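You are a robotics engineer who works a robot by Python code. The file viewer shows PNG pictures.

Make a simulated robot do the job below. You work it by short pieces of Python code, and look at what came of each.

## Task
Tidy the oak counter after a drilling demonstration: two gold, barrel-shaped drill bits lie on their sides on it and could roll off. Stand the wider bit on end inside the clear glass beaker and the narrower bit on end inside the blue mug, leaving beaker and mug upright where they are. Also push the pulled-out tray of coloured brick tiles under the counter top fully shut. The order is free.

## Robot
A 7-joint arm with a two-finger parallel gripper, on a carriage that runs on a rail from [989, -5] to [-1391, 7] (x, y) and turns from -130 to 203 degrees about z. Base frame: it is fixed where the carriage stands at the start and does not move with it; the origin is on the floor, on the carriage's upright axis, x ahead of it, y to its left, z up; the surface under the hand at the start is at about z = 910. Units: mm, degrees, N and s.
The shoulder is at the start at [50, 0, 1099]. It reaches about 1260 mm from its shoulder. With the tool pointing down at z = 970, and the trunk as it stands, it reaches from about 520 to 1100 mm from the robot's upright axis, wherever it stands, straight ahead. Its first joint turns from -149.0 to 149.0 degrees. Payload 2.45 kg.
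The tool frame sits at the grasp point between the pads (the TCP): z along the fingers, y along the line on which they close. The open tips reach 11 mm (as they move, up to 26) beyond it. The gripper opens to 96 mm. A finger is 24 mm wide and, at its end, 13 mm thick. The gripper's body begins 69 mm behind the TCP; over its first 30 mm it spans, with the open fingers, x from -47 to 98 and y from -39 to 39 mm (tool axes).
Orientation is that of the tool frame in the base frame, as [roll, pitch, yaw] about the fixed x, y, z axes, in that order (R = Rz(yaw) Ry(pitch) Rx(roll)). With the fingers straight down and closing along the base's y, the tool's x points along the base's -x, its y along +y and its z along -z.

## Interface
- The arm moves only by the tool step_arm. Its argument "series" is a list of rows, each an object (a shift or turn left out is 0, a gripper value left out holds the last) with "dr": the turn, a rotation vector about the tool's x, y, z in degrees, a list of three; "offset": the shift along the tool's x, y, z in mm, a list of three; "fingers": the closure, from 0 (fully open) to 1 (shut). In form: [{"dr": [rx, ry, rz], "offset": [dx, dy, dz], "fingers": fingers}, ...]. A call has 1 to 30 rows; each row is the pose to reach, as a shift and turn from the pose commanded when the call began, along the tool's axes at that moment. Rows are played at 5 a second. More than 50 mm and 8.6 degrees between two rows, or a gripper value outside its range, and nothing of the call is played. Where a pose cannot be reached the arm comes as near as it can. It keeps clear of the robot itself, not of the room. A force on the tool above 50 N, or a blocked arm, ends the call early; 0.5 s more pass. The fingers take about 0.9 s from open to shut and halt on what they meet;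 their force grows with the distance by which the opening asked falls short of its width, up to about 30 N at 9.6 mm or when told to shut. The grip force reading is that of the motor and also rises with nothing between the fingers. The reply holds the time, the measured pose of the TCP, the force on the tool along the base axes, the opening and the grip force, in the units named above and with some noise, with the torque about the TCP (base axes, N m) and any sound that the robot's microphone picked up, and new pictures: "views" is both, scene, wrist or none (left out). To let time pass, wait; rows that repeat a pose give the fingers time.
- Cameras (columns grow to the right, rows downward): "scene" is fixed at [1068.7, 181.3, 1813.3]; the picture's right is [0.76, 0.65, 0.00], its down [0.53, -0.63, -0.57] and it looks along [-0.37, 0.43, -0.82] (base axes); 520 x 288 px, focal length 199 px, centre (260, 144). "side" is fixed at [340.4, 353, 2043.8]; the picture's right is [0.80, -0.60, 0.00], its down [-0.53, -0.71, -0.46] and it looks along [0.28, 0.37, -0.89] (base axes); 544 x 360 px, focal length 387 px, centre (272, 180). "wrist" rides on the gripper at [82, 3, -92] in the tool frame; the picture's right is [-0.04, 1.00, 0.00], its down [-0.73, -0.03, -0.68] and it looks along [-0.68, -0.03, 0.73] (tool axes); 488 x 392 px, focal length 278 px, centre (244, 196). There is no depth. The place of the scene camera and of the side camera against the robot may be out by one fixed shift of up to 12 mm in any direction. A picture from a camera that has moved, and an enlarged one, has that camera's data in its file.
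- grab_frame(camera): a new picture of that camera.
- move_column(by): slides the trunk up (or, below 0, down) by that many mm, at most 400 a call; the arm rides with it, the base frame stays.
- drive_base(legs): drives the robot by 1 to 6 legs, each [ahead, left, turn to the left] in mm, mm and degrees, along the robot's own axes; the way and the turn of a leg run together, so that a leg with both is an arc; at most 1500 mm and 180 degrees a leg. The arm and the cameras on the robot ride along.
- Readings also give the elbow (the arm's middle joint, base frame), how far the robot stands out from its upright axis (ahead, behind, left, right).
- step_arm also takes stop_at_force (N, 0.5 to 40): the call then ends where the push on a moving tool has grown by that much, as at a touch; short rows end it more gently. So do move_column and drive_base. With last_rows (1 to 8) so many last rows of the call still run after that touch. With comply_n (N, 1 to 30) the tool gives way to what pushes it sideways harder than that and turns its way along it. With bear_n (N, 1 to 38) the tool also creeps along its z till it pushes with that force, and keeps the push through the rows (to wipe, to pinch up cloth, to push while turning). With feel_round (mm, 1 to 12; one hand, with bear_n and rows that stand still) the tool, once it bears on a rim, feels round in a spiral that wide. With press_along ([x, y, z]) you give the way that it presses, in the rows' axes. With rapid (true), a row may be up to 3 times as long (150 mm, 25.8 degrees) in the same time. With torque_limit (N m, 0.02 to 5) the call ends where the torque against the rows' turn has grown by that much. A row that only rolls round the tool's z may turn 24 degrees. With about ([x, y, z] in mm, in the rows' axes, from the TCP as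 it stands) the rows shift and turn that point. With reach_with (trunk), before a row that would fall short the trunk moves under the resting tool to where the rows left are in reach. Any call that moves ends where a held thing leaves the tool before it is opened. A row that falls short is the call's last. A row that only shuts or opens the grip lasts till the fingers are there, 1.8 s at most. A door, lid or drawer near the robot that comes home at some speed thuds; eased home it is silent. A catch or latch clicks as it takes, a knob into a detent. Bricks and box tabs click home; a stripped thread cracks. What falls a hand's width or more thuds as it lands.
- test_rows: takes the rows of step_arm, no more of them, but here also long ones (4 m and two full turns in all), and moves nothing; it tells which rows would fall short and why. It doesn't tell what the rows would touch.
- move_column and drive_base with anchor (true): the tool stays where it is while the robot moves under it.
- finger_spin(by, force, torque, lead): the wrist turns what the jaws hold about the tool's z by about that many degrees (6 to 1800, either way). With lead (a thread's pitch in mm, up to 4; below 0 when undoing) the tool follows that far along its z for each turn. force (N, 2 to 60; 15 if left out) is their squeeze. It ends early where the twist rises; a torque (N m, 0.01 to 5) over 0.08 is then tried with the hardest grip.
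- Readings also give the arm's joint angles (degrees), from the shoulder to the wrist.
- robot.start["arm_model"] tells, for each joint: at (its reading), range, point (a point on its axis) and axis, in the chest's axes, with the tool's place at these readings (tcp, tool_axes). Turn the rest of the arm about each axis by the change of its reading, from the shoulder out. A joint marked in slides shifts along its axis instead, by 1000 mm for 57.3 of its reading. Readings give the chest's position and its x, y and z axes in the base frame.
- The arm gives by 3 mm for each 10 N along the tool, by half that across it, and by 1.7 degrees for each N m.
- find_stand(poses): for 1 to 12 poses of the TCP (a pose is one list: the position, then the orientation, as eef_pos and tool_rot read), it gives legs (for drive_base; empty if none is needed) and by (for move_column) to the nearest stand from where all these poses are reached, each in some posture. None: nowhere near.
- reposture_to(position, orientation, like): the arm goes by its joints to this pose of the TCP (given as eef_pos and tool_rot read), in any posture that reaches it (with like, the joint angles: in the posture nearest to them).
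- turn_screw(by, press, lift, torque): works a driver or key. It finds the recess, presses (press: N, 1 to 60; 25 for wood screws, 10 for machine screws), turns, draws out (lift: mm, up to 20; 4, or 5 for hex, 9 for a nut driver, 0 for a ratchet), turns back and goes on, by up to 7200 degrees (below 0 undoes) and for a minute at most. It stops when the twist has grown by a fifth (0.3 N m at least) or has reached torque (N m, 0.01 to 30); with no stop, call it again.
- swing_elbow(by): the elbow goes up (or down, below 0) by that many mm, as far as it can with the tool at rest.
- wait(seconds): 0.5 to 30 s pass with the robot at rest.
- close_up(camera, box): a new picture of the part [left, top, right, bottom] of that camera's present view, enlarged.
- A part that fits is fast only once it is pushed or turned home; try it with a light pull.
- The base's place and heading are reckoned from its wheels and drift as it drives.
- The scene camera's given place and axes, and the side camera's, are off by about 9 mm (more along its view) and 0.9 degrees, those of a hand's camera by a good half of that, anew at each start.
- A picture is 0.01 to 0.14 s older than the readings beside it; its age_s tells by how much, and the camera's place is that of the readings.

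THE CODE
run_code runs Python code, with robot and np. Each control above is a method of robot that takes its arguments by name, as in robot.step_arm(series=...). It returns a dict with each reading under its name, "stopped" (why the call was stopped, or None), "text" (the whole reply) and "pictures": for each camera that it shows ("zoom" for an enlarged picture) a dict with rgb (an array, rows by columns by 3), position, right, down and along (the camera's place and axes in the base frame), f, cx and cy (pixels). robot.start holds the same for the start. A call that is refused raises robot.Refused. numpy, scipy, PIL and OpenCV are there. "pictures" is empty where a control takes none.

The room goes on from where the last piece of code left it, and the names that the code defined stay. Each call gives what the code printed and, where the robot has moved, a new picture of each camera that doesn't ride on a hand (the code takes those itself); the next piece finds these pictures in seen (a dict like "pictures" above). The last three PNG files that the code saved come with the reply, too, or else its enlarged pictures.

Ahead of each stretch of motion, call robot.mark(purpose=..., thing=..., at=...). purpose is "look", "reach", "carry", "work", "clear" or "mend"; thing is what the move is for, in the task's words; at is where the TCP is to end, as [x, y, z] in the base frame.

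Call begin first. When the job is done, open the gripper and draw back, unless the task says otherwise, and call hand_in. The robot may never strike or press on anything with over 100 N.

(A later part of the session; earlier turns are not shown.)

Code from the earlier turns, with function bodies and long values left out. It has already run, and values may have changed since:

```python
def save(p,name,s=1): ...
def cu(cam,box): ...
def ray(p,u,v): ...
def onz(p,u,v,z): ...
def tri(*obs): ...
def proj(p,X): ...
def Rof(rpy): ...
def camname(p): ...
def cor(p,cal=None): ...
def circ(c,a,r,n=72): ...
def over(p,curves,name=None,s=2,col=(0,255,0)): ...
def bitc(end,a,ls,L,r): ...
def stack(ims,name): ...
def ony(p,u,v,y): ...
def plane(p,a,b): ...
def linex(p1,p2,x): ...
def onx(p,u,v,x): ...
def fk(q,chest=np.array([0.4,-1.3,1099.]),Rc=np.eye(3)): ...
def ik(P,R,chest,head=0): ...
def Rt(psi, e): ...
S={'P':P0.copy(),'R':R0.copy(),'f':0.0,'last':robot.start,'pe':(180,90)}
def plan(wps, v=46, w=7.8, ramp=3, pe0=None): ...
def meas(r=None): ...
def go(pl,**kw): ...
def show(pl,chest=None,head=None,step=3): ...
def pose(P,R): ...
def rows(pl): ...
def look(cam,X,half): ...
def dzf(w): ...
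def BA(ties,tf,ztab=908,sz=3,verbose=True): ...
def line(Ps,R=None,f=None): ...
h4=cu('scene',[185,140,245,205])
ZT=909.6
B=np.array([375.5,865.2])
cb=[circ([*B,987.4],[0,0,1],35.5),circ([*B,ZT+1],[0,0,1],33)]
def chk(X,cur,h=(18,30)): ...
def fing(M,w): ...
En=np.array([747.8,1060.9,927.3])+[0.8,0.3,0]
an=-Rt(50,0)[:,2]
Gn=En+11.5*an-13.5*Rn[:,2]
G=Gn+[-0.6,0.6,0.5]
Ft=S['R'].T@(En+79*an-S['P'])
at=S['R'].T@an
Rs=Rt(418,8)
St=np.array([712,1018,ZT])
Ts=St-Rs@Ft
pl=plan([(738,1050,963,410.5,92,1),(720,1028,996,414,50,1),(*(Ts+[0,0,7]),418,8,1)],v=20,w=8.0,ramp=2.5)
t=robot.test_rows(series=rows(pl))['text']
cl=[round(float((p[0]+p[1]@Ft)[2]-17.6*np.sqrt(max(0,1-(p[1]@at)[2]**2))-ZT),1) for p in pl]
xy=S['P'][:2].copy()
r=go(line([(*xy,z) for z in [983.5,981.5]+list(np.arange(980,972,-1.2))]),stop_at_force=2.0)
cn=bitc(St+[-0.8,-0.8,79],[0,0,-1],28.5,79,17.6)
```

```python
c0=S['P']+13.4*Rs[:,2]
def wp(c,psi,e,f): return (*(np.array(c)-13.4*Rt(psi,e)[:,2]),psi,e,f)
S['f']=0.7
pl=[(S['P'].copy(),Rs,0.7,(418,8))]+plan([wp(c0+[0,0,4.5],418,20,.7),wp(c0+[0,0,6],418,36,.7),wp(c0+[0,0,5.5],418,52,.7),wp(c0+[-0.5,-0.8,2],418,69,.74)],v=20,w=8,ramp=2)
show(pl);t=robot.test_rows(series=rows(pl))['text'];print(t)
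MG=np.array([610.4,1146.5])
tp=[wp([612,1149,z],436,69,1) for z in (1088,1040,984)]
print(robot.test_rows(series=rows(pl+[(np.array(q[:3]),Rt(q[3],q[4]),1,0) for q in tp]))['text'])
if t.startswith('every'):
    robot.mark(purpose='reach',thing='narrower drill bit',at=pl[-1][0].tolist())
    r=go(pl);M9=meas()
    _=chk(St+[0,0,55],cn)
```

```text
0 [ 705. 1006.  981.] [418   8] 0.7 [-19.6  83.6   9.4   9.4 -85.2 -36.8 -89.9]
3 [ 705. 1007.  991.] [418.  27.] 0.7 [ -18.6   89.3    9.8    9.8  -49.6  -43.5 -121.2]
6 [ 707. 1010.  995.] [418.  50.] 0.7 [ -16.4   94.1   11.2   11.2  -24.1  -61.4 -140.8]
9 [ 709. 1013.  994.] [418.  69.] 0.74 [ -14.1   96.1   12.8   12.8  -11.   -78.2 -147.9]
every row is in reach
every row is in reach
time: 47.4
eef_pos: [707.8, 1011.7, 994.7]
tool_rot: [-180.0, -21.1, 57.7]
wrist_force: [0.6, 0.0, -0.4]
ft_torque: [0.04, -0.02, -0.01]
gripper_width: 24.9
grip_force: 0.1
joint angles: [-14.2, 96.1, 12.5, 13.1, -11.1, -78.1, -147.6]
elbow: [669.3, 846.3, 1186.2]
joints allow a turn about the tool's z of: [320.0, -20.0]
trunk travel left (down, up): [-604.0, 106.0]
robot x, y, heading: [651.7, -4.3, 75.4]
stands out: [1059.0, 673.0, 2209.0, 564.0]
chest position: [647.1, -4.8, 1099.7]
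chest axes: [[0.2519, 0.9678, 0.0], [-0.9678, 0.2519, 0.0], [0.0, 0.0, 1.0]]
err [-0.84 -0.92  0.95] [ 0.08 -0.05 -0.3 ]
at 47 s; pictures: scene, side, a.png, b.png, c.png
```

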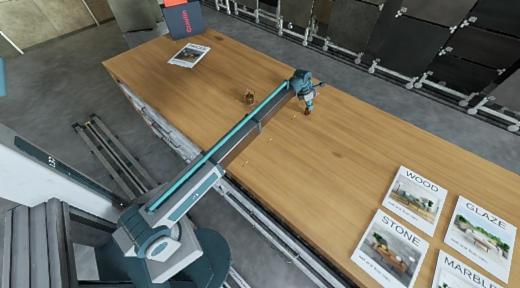

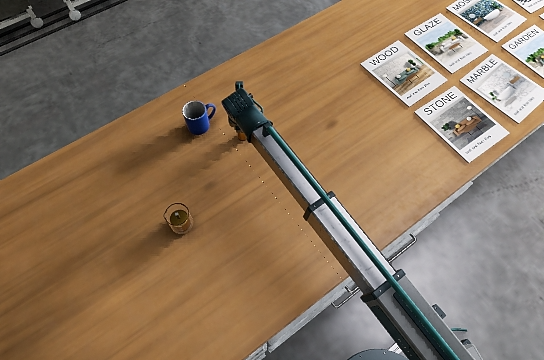

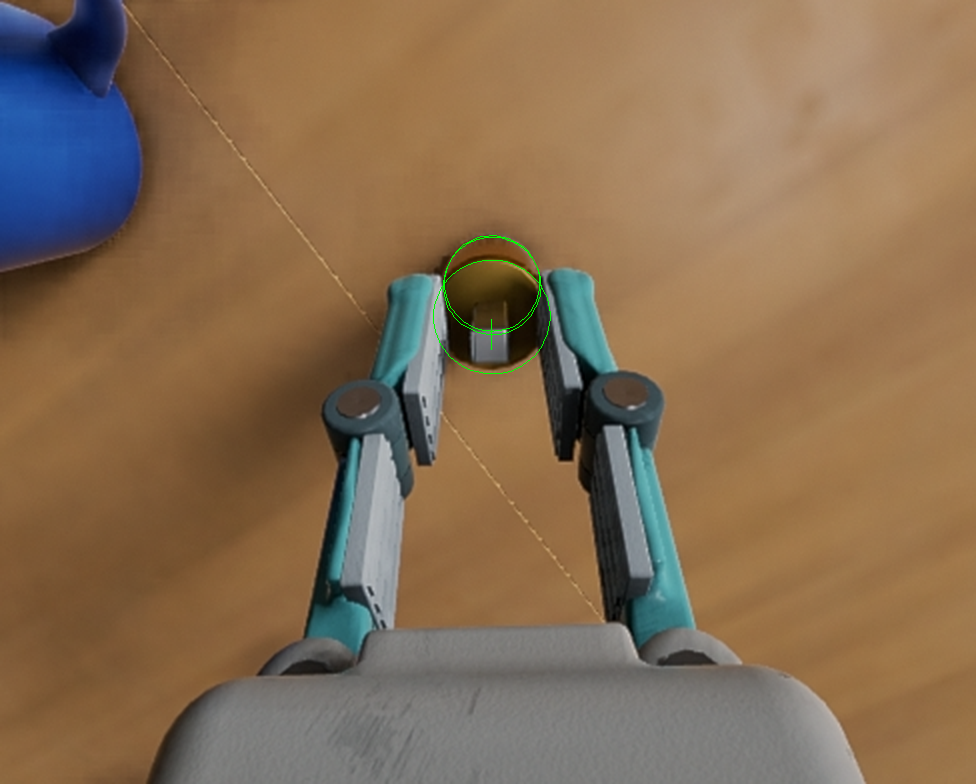

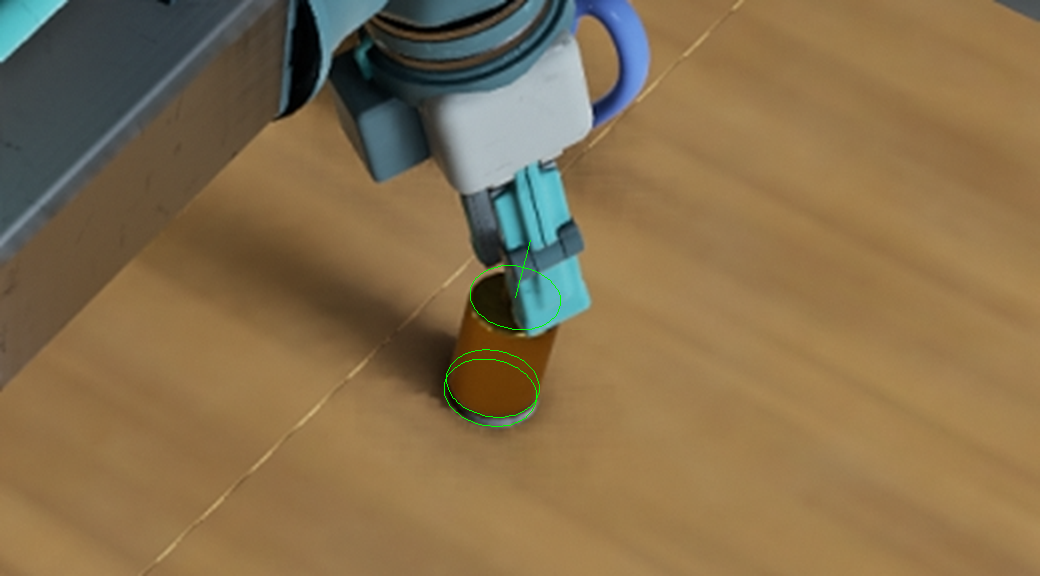

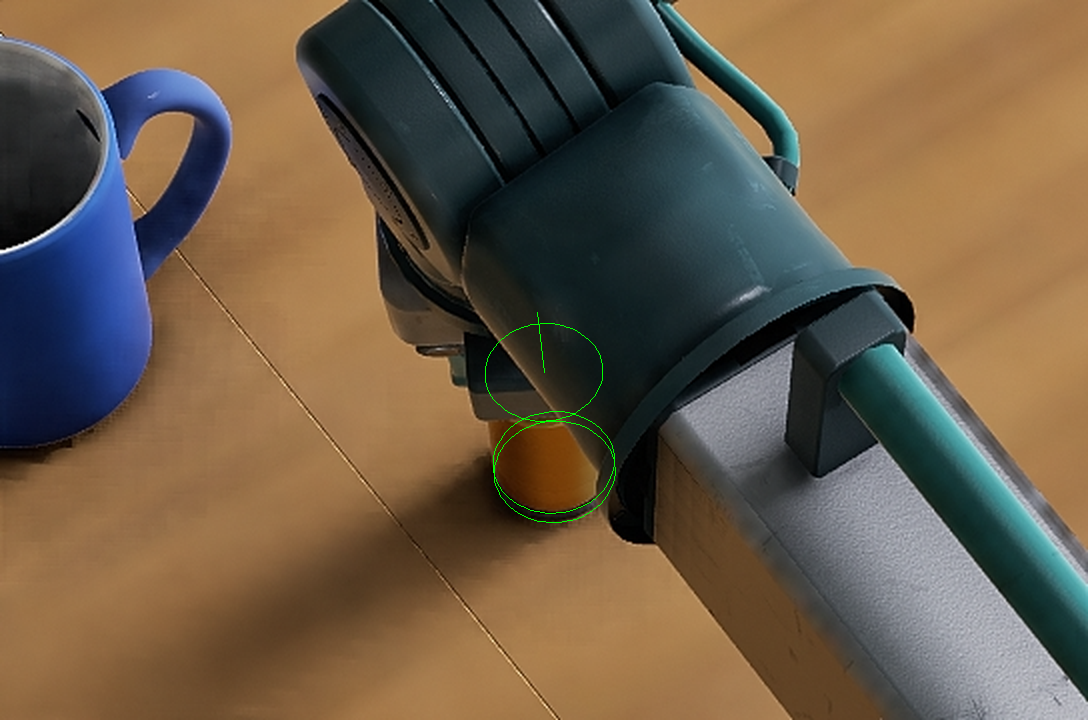

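```python
r=go(line([S['P']],f=1.0))
c1=S['P']+13.4*S['R'][:,2];print(c1)
CM=np.array([612,1149.])
pl=plan([wp(c1+[-1,1.5,25],419,69,1),wp([697,1036,1068],423,69,1),wp([660,1085,1095],430,69,1),wp([*CM,1087],436,69,1)],v=30,ramp=3)
show(pl,step=1);t=robot.test_rows(series=rows(pl))['text'];print(t)
if 7.5<r['gripper_width']<10 and t.startswith('every'):
    robot.mark(purpose='carry',thing='narrower drill bit',at=list(map(float,wp([*CM,986],436,69,1)[:3])))
    r=go(pl)
    cm=[circ([*MG,1004.5],[0,0,1],36),circ([*MG,916],[0,0,1],33)]
    _=chk([*MG,1010],cm+bitc([611.2,1148.2,1087+7.5],[0,0,-1],28.5,79,17.6))
```

```text
time: 48.1
eef_pos: [707.9, 1011.7, 994.8]
tool_rot: [-180.0, -21.1, 57.7]
wrist_force: [1.0, -0.4, -0.3]
mean force: [-0.02, -0.15, -0.2]
ft_torque: [0.02, 0.02, 0.01]
gripper_width: 9.0
grip_force: 30.1
joint angles: [-14.2, 96.1, 12.5, 13.1, -11.1, -78.2, -147.6]
elbow: [669.3, 846.3, 1186.2]
joints allow a turn about the tool's z of: [320.0, -20.0]
trunk travel left (down, up): [-604.0, 106.0]
robot x, y, heading: [651.7, -4.3, 75.4]
stands out: [1059.0, 673.0, 2209.0, 564.0]
chest position: [647.1, -4.8, 1099.7]
chest axes: [[0.2519, 0.9677, 0.0], [-0.9677, 0.2519, 0.0], [0.0, 0.0, 1.0]]
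err [-0.74 -0.92  1.05] [ 0.08 -0.05 -0.3 ]
[ 711.18 1016.69  981.24]
0 [ 708. 1013. 1004.] [418.  69.] 1.0 [ -14.1   96.7   12.9   12.9  -10.9  -78.7 -148.4]
1 [ 707. 1015. 1024.] [419.  69.] 1.0 [ -14.1   97.9   13.    13.   -10.6  -79.8 -149.5]
2 [ 703. 1020. 1053.] [421.  69.] 1.0 [ -14.2   99.7   13.2   13.2  -10.1  -81.3 -151.2]
3 [ 695. 1031. 1079.] [423.  69.] 1.0 [ -14.6  101.2   13.6   13.6   -9.5  -82.4 -153.2]
4 [ 681. 1050. 1097.] [426.  69.] 1.0 [ -15.2  102.    14.2   14.2   -8.7  -82.9 -155.7]
5 [ 664. 1073. 1107.] [429.  69.] 1.0 [ -16.   102.3   14.9   14.9   -7.9  -82.8 -158. ]
6 [ 646. 1097. 1107.] [432.  69.] 1.0 [ -16.8  102.1   15.5   15.5   -7.2  -82.4 -159.9]
7 [ 628. 1121. 1105.] [434.  69.] 1.0 [ -17.6  101.7   16.2   16.2   -6.7  -81.8 -161.3]
8 [ 617. 1137. 1102.] [435.  69.] 1.0 [ -18.1  101.3   16.6   16.6   -6.5  -81.3 -162.1]
9 [ 611. 1144. 1100.] [436.  69.] 1.0 [ -18.4  101.1   16.8   16.8   -6.4  -81.1 -162.3]
every row is in reach
time: 50.6
eef_pos: [610.8, 1144.5, 1100.0]
tool_rot: [-179.8, -21.0, 75.7]
wrist_force: [0.1, 0.4, -0.8]
ft_torque: [-0.02, 0.0, -0.02]
gripper_width: 9.0
grip_force: 29.2
joint angles: [-18.4, 101.2, 16.5, 17.0, -6.2, -81.1, -162.1]
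elbow: [601.1, 970.5, 1283.8]
joints allow a turn about the tool's z of: [330.0, -10.0]
trunk travel left (down, up): [-604.0, 106.0]
robot x, y, heading: [651.7, -4.3, 75.4]
stands out: [1163.0, 673.0, 2209.0, 564.0]
chest position: [647.1, -4.6, 1099.7]
chest axes: [[0.2519, 0.9677, -0.0001], [-0.9677, 0.2519, 0.0], [0.0, 0.0001, 1.0]]
err [-0.04  0.16  0.49] [ 0.05  0.18 -0.23]
at 51 s; pictures: scene, side, a.png, b.png, c.png
```

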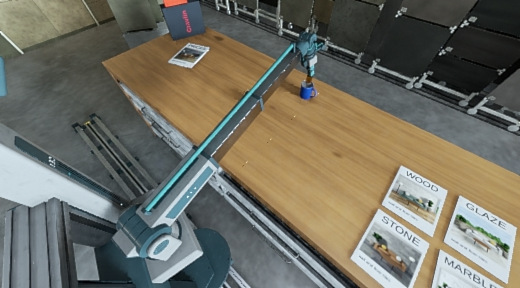

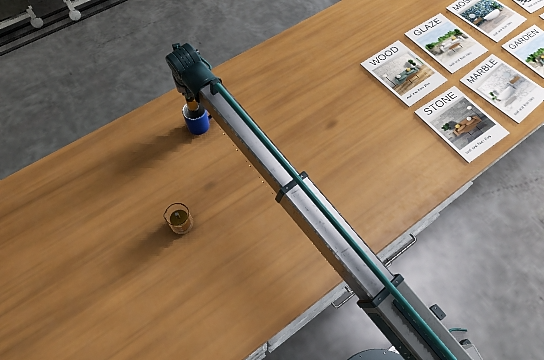

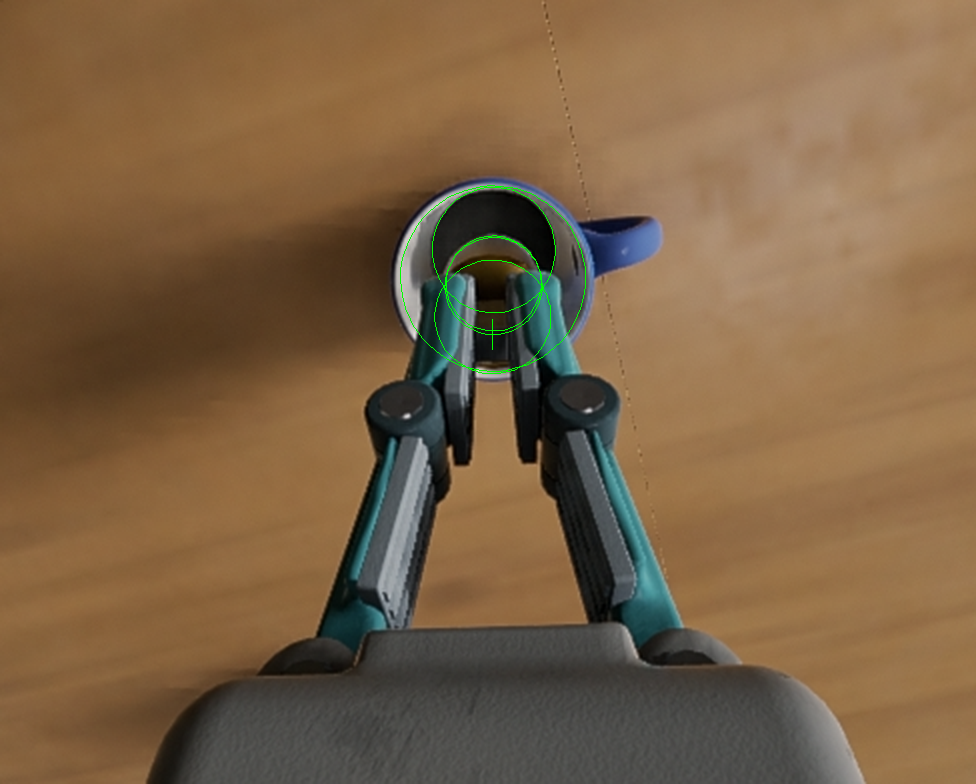

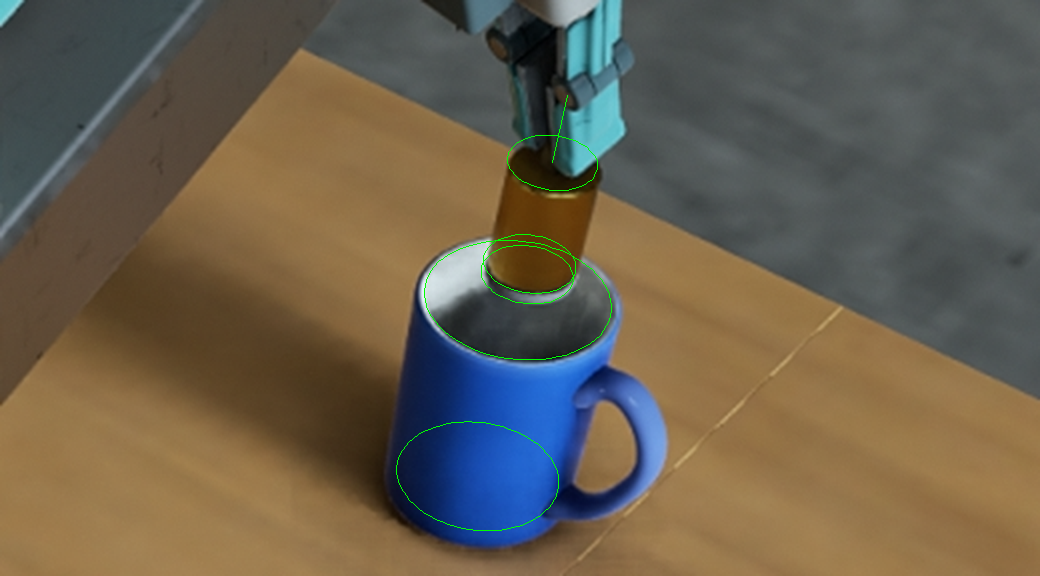

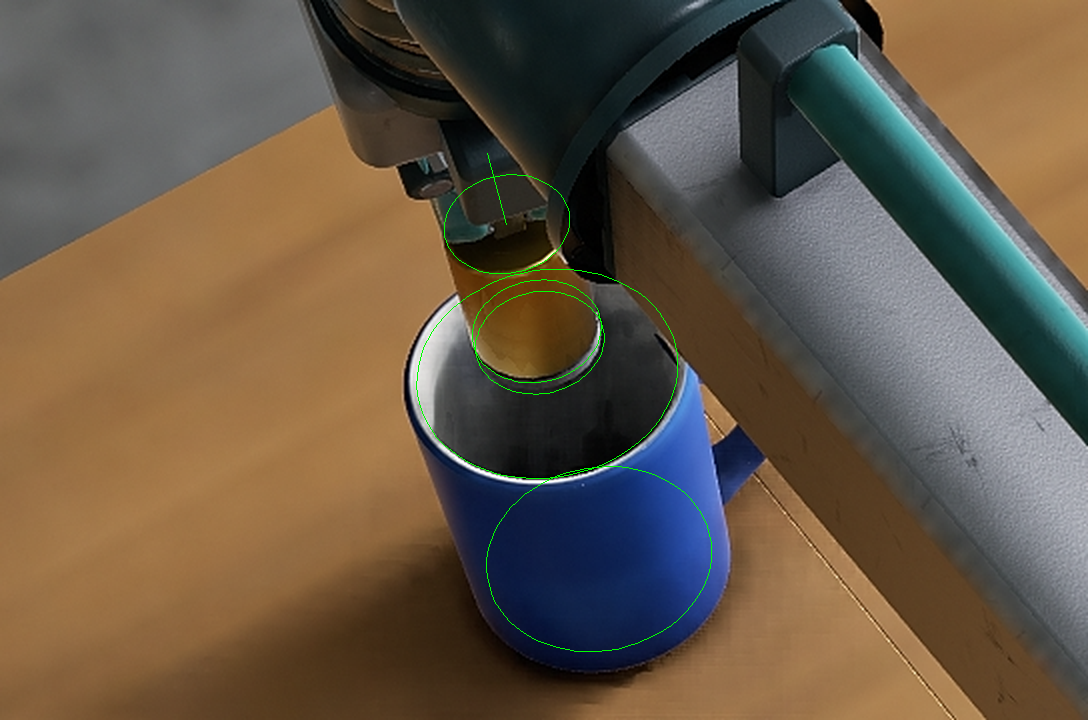

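```python
xy=S['P'][:2]+[-0.8,0];Rm=S['R'].copy()
r=go(plan([(*xy,1019,436,69,1)],v=20,ramp=2))
if not r['stopped'] and np.linalg.norm(r['wrist_force'])<3:
    r=go(line([(*xy,z) for z in [1015,1011,1008]+list(np.arange(1006,990,-1.5))]),stop_at_force=2.2)
    if r['stopped']: S['P']=np.array([*xy,r['eef_pos'][2]]);S['R']=Rm
_=chk([*MG,1000],cm[:1])
```

```text
time: 52.4
eef_pos: [610.1, 1143.8, 1017.8]
tool_rot: [-179.7, -21.1, 75.7]
wrist_force: [-0.1, 0.1, -1.0]
ft_torque: [0.02, -0.02, -0.01]
gripper_width: 9.0
grip_force: 29.4
joint angles: [-18.5, 96.8, 16.2, 16.7, -6.3, -76.7, -161.5]
elbow: [597.6, 970.2, 1210.5]
joints allow a turn about the tool's z of: [330.0, -10.0]
trunk travel left (down, up): [-604.0, 106.0]
robot x, y, heading: [651.7, -4.3, 75.4]
stands out: [1163.0, 673.0, 2209.0, 564.0]
chest position: [647.1, -4.7, 1099.7]
chest axes: [[0.2519, 0.9678, -0.0001], [-0.9678, 0.2519, 0.0], [0.0, 0.0001, 1.0]]
err [ 0.06 -0.54 -1.2 ] [ 0.17  0.25 -0.19]
time: 54.8
eef_pos: [610.2, 1144.1, 1000.3]
tool_rot: [-179.7, -21.1, 75.7]
wrist_force: [-0.5, -0.3, -0.1]
ft_torque: [0.01, 0.0, 0.03]
gripper_width: 9.0
grip_force: 30.2
joint angles: [-18.5, 95.8, 16.1, 16.6, -6.4, -75.7, -161.4]
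elbow: [595.6, 969.4, 1192.6]
joints allow a turn about the tool's z of: [330.0, -10.0]
trunk travel left (down, up): [-604.0, 106.0]
robot x, y, heading: [651.7, -4.3, 75.4]
stands out: [1163.0, 673.0, 2209.0, 564.0]
chest position: [647.1, -4.8, 1099.7]
chest axes: [[0.2519, 0.9677, 0.0], [-0.9677, 0.2519, 0.0], [0.0, 0.0, 1.0]]
stopped in row 10: the force on the tool changed by as much as was asked; the commanded pose now lies on the row's line, as far along as the tool got
err [0. 0. 0.] [0. 0. 0.]
at 55 s; pictures: scene, side, a.png, b.png, c.png
```

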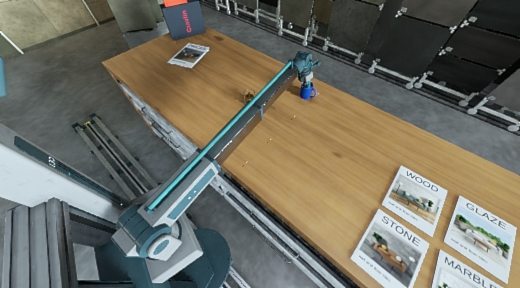

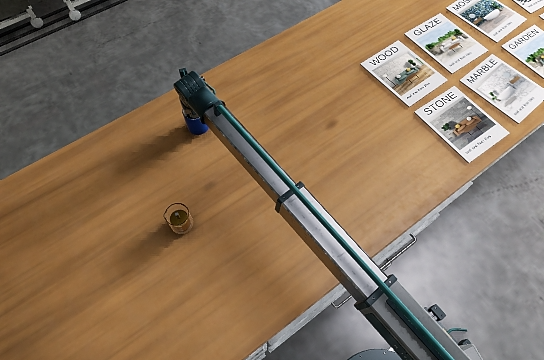

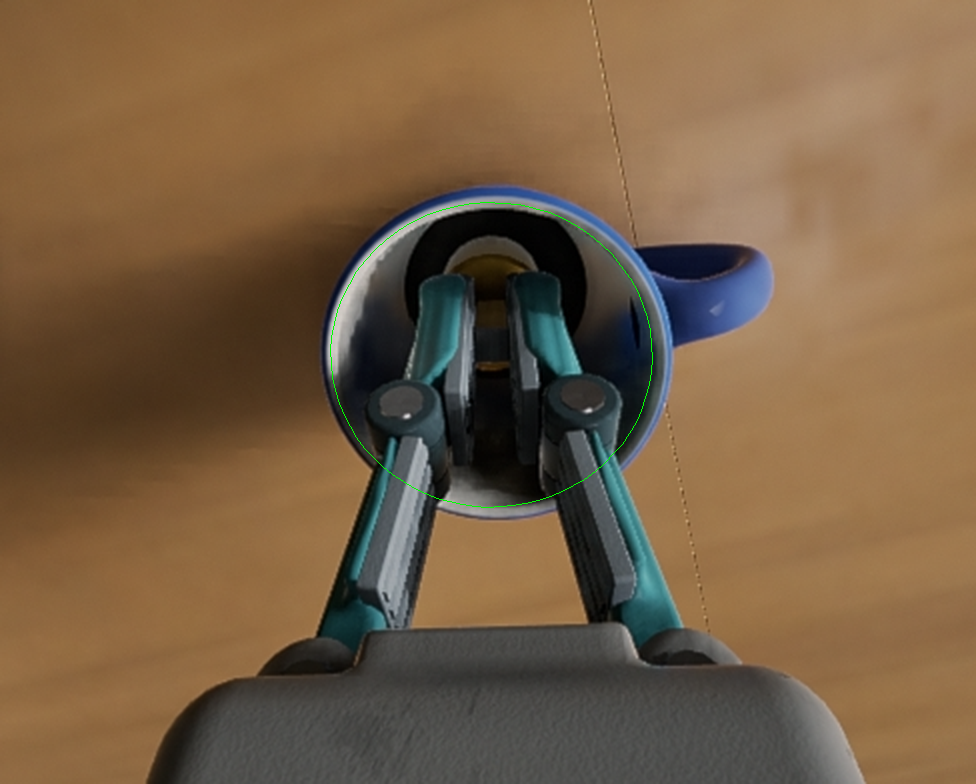

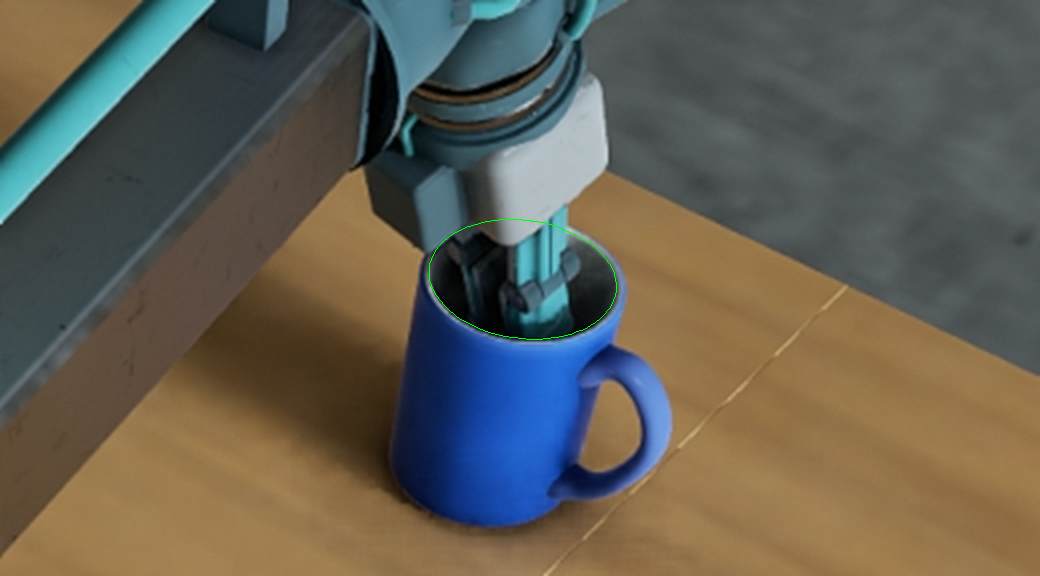

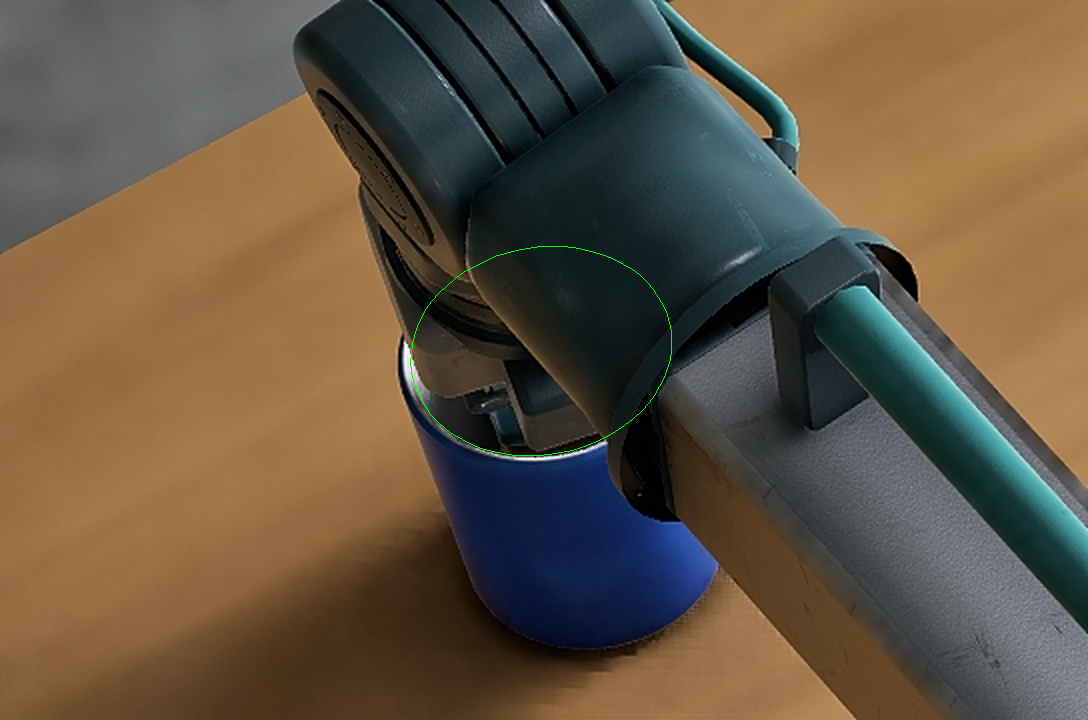

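```python
x0,y0,z0=S['P'];S['f']=0.8
pl=[(S['P'].copy(),Rm,0.8,(436,69))]+plan([(x0,y0,1025,436,69,.8),(x0-0.5,y0-2,1052,436,69,.8),(600,1065,1165,436,62,0)],v=26,ramp=3)
show(pl,step=1);t=robot.test_rows(series=rows(pl))['text'];print(t)
if t.startswith('every'):
    robot.mark(purpose='clear',thing='narrower drill bit',at=[600,1065,1165])
    r=go(pl,views='wrist');w=r['pictures']['wrist']
    u,v=proj(cor(w),[*MG,980]);save(cu('wrist',[float(u-75),float(max(0,v-60)),float(u+75),float(max(0,v-60)+120)]),'a.png',2)
    stack([over(look('side',[*B,950],30),cb[:1]),over(look('side',[*MG,970],30),cm[:1])],'b.png')
    h6=cu('scene',[185,140,245,205]);stack([over(h4,[]),over(h6,[])],'c.png')
```

```text
0 [ 610. 1144. 1000.] [436  69] 0.8 [ -18.4   95.7   16.4   16.4   -6.5  -75.7 -161.7]
1 [ 610. 1144. 1008.] [436.  69.] 0.8 [ -18.4   96.2   16.4   16.4   -6.5  -76.2 -161.7]
2 [ 610. 1144. 1024.] [436.  69.] 0.8 [ -18.4   97.    16.5   16.5   -6.5  -77.  -161.8]
3 [ 610. 1143. 1049.] [436.  69.] 0.8 [ -18.4   98.4   16.5   16.5   -6.4  -78.4 -162. ]
4 [ 609. 1138. 1072.] [436.  69.] 0.78 [ -18.5   99.7   16.5   16.5   -6.5  -79.5 -162. ]
5 [ 608. 1129. 1095.] [436.  68.] 0.69 [ -18.7  101.    16.3   16.3   -6.8  -80.1 -162. ]
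6 [ 606. 1117. 1115.] [436.  67.] 0.57 [ -18.9  102.2   15.9   15.9   -7.2  -80.3 -161.9]
7 [ 604. 1101. 1134.] [436.  66.] 0.4 [ -19.1  103.4   15.5   15.5   -7.7  -80.1 -161.7]
8 [ 602. 1084. 1150.] [436.  64.] 0.21 [ -19.5  104.4   15.    15.    -8.3  -79.6 -161.4]
9 [ 601. 1072. 1160.] [436.  63.] 0.07 [ -19.7  105.1   14.6   14.6   -8.8  -79.2 -161.2]
10 [ 600. 1065. 1165.] [436.  62.] 0.0 [ -19.8  105.5   14.4   14.4   -9.1  -79.  -161.1]
every row is in reach
time: 58.3
eef_pos: [599.2, 1066.1, 1165.6]
tool_rot: [-179.9, -27.9, 75.9]
wrist_force: [0.7, 0.9, 0.7]
ft_torque: [0.02, -0.06, 0.05]
gripper_width: 95.5
grip_force: 0.1
joint angles: [-19.9, 105.6, 14.1, 14.6, -9.1, -79.2, -160.9]
elbow: [584.3, 871.4, 1330.8]
joints allow a turn about the tool's z of: [330.0, -10.0]
trunk travel left (down, up): [-604.0, 106.0]
robot x, y, heading: [651.7, -4.3, 75.4]
stands out: [1067.0, 673.0, 2209.0, 564.0]
chest position: [647.1, -4.7, 1099.7]
chest axes: [[0.2519, 0.9677, 0.0], [-0.9677, 0.2519, 0.0], [0.0, 0.0, 1.0]]
err [-0.8  1.1  0.6] [-0.08  0.11 -0.05]
at 58 s; pictures: scene, side, a.png, b.png, c.png
```

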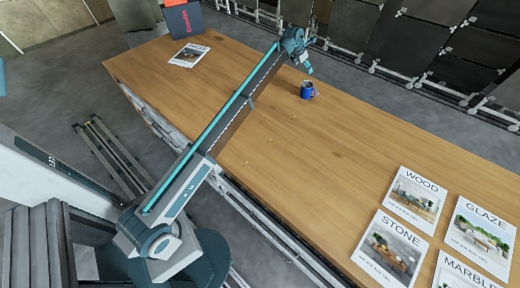

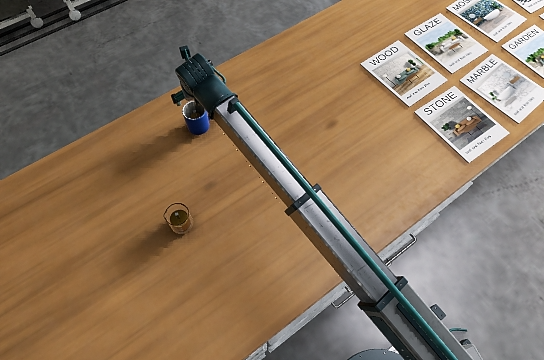

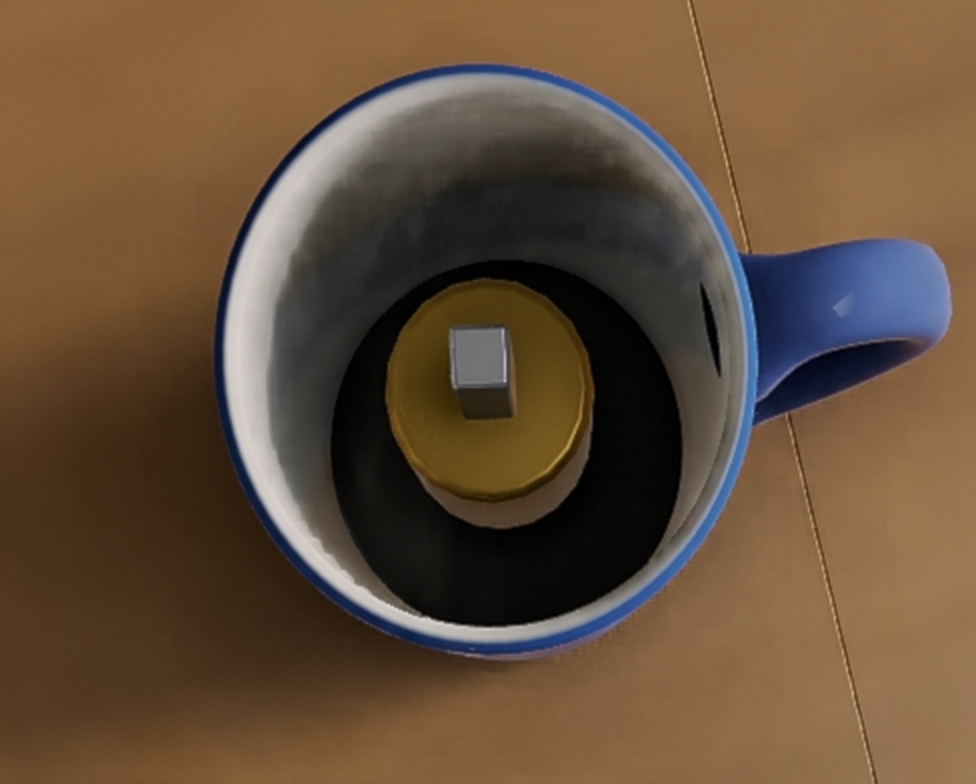

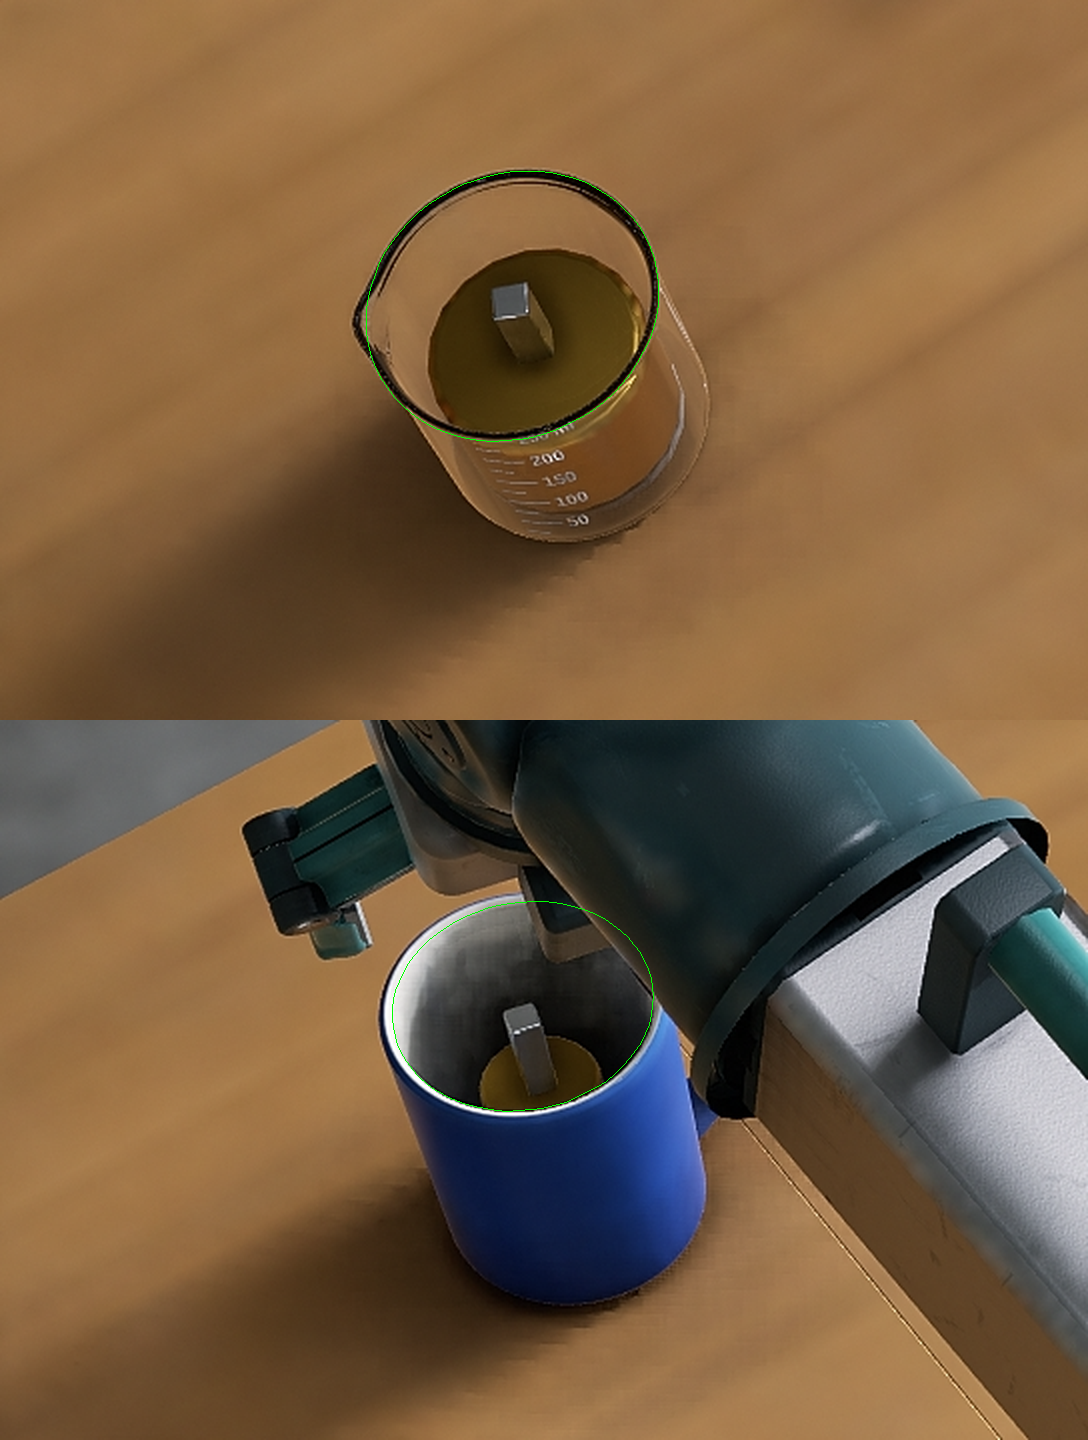

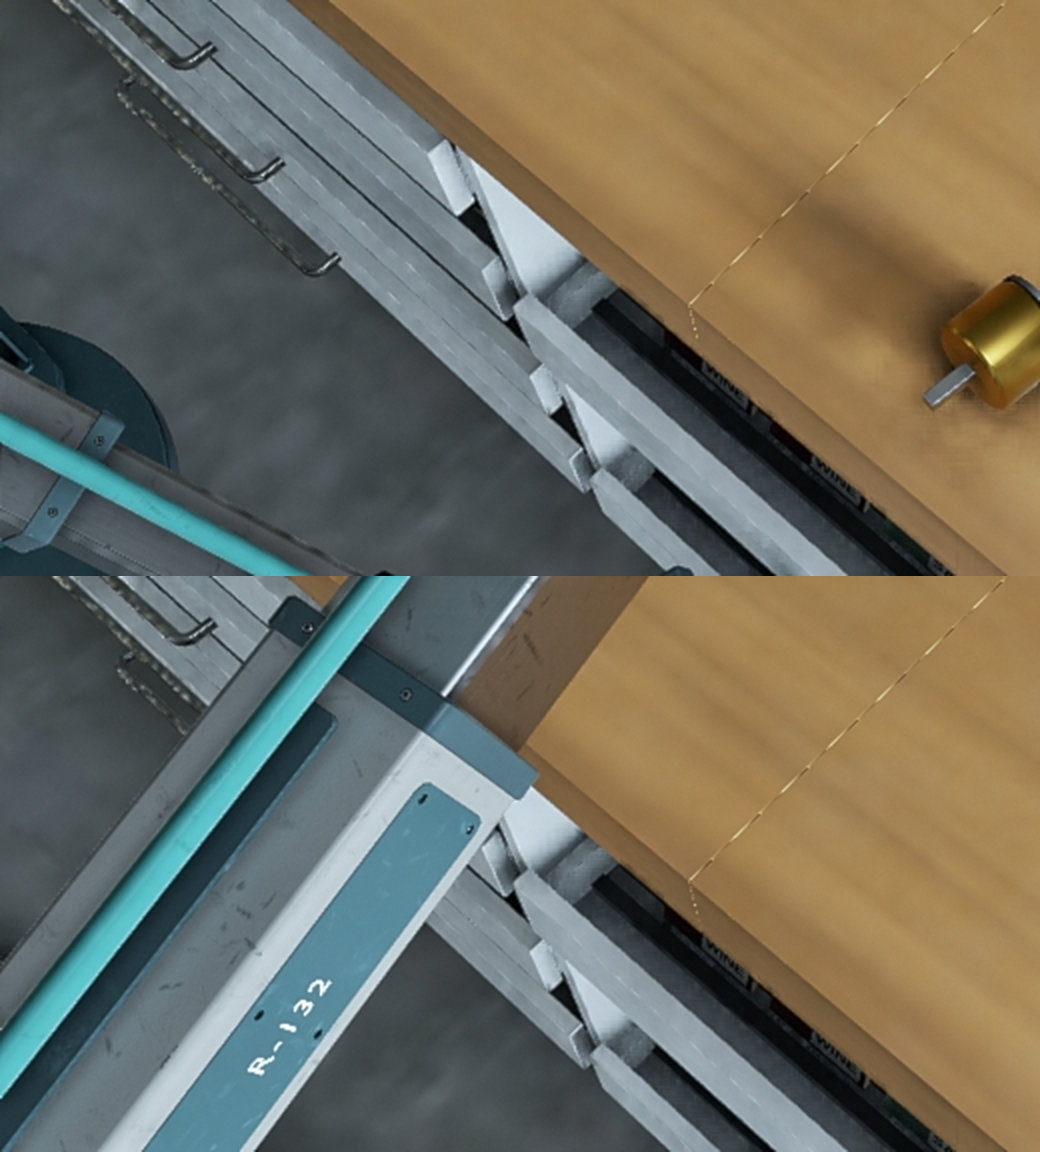

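Request:
hand_in()

```text
Handed in.
```

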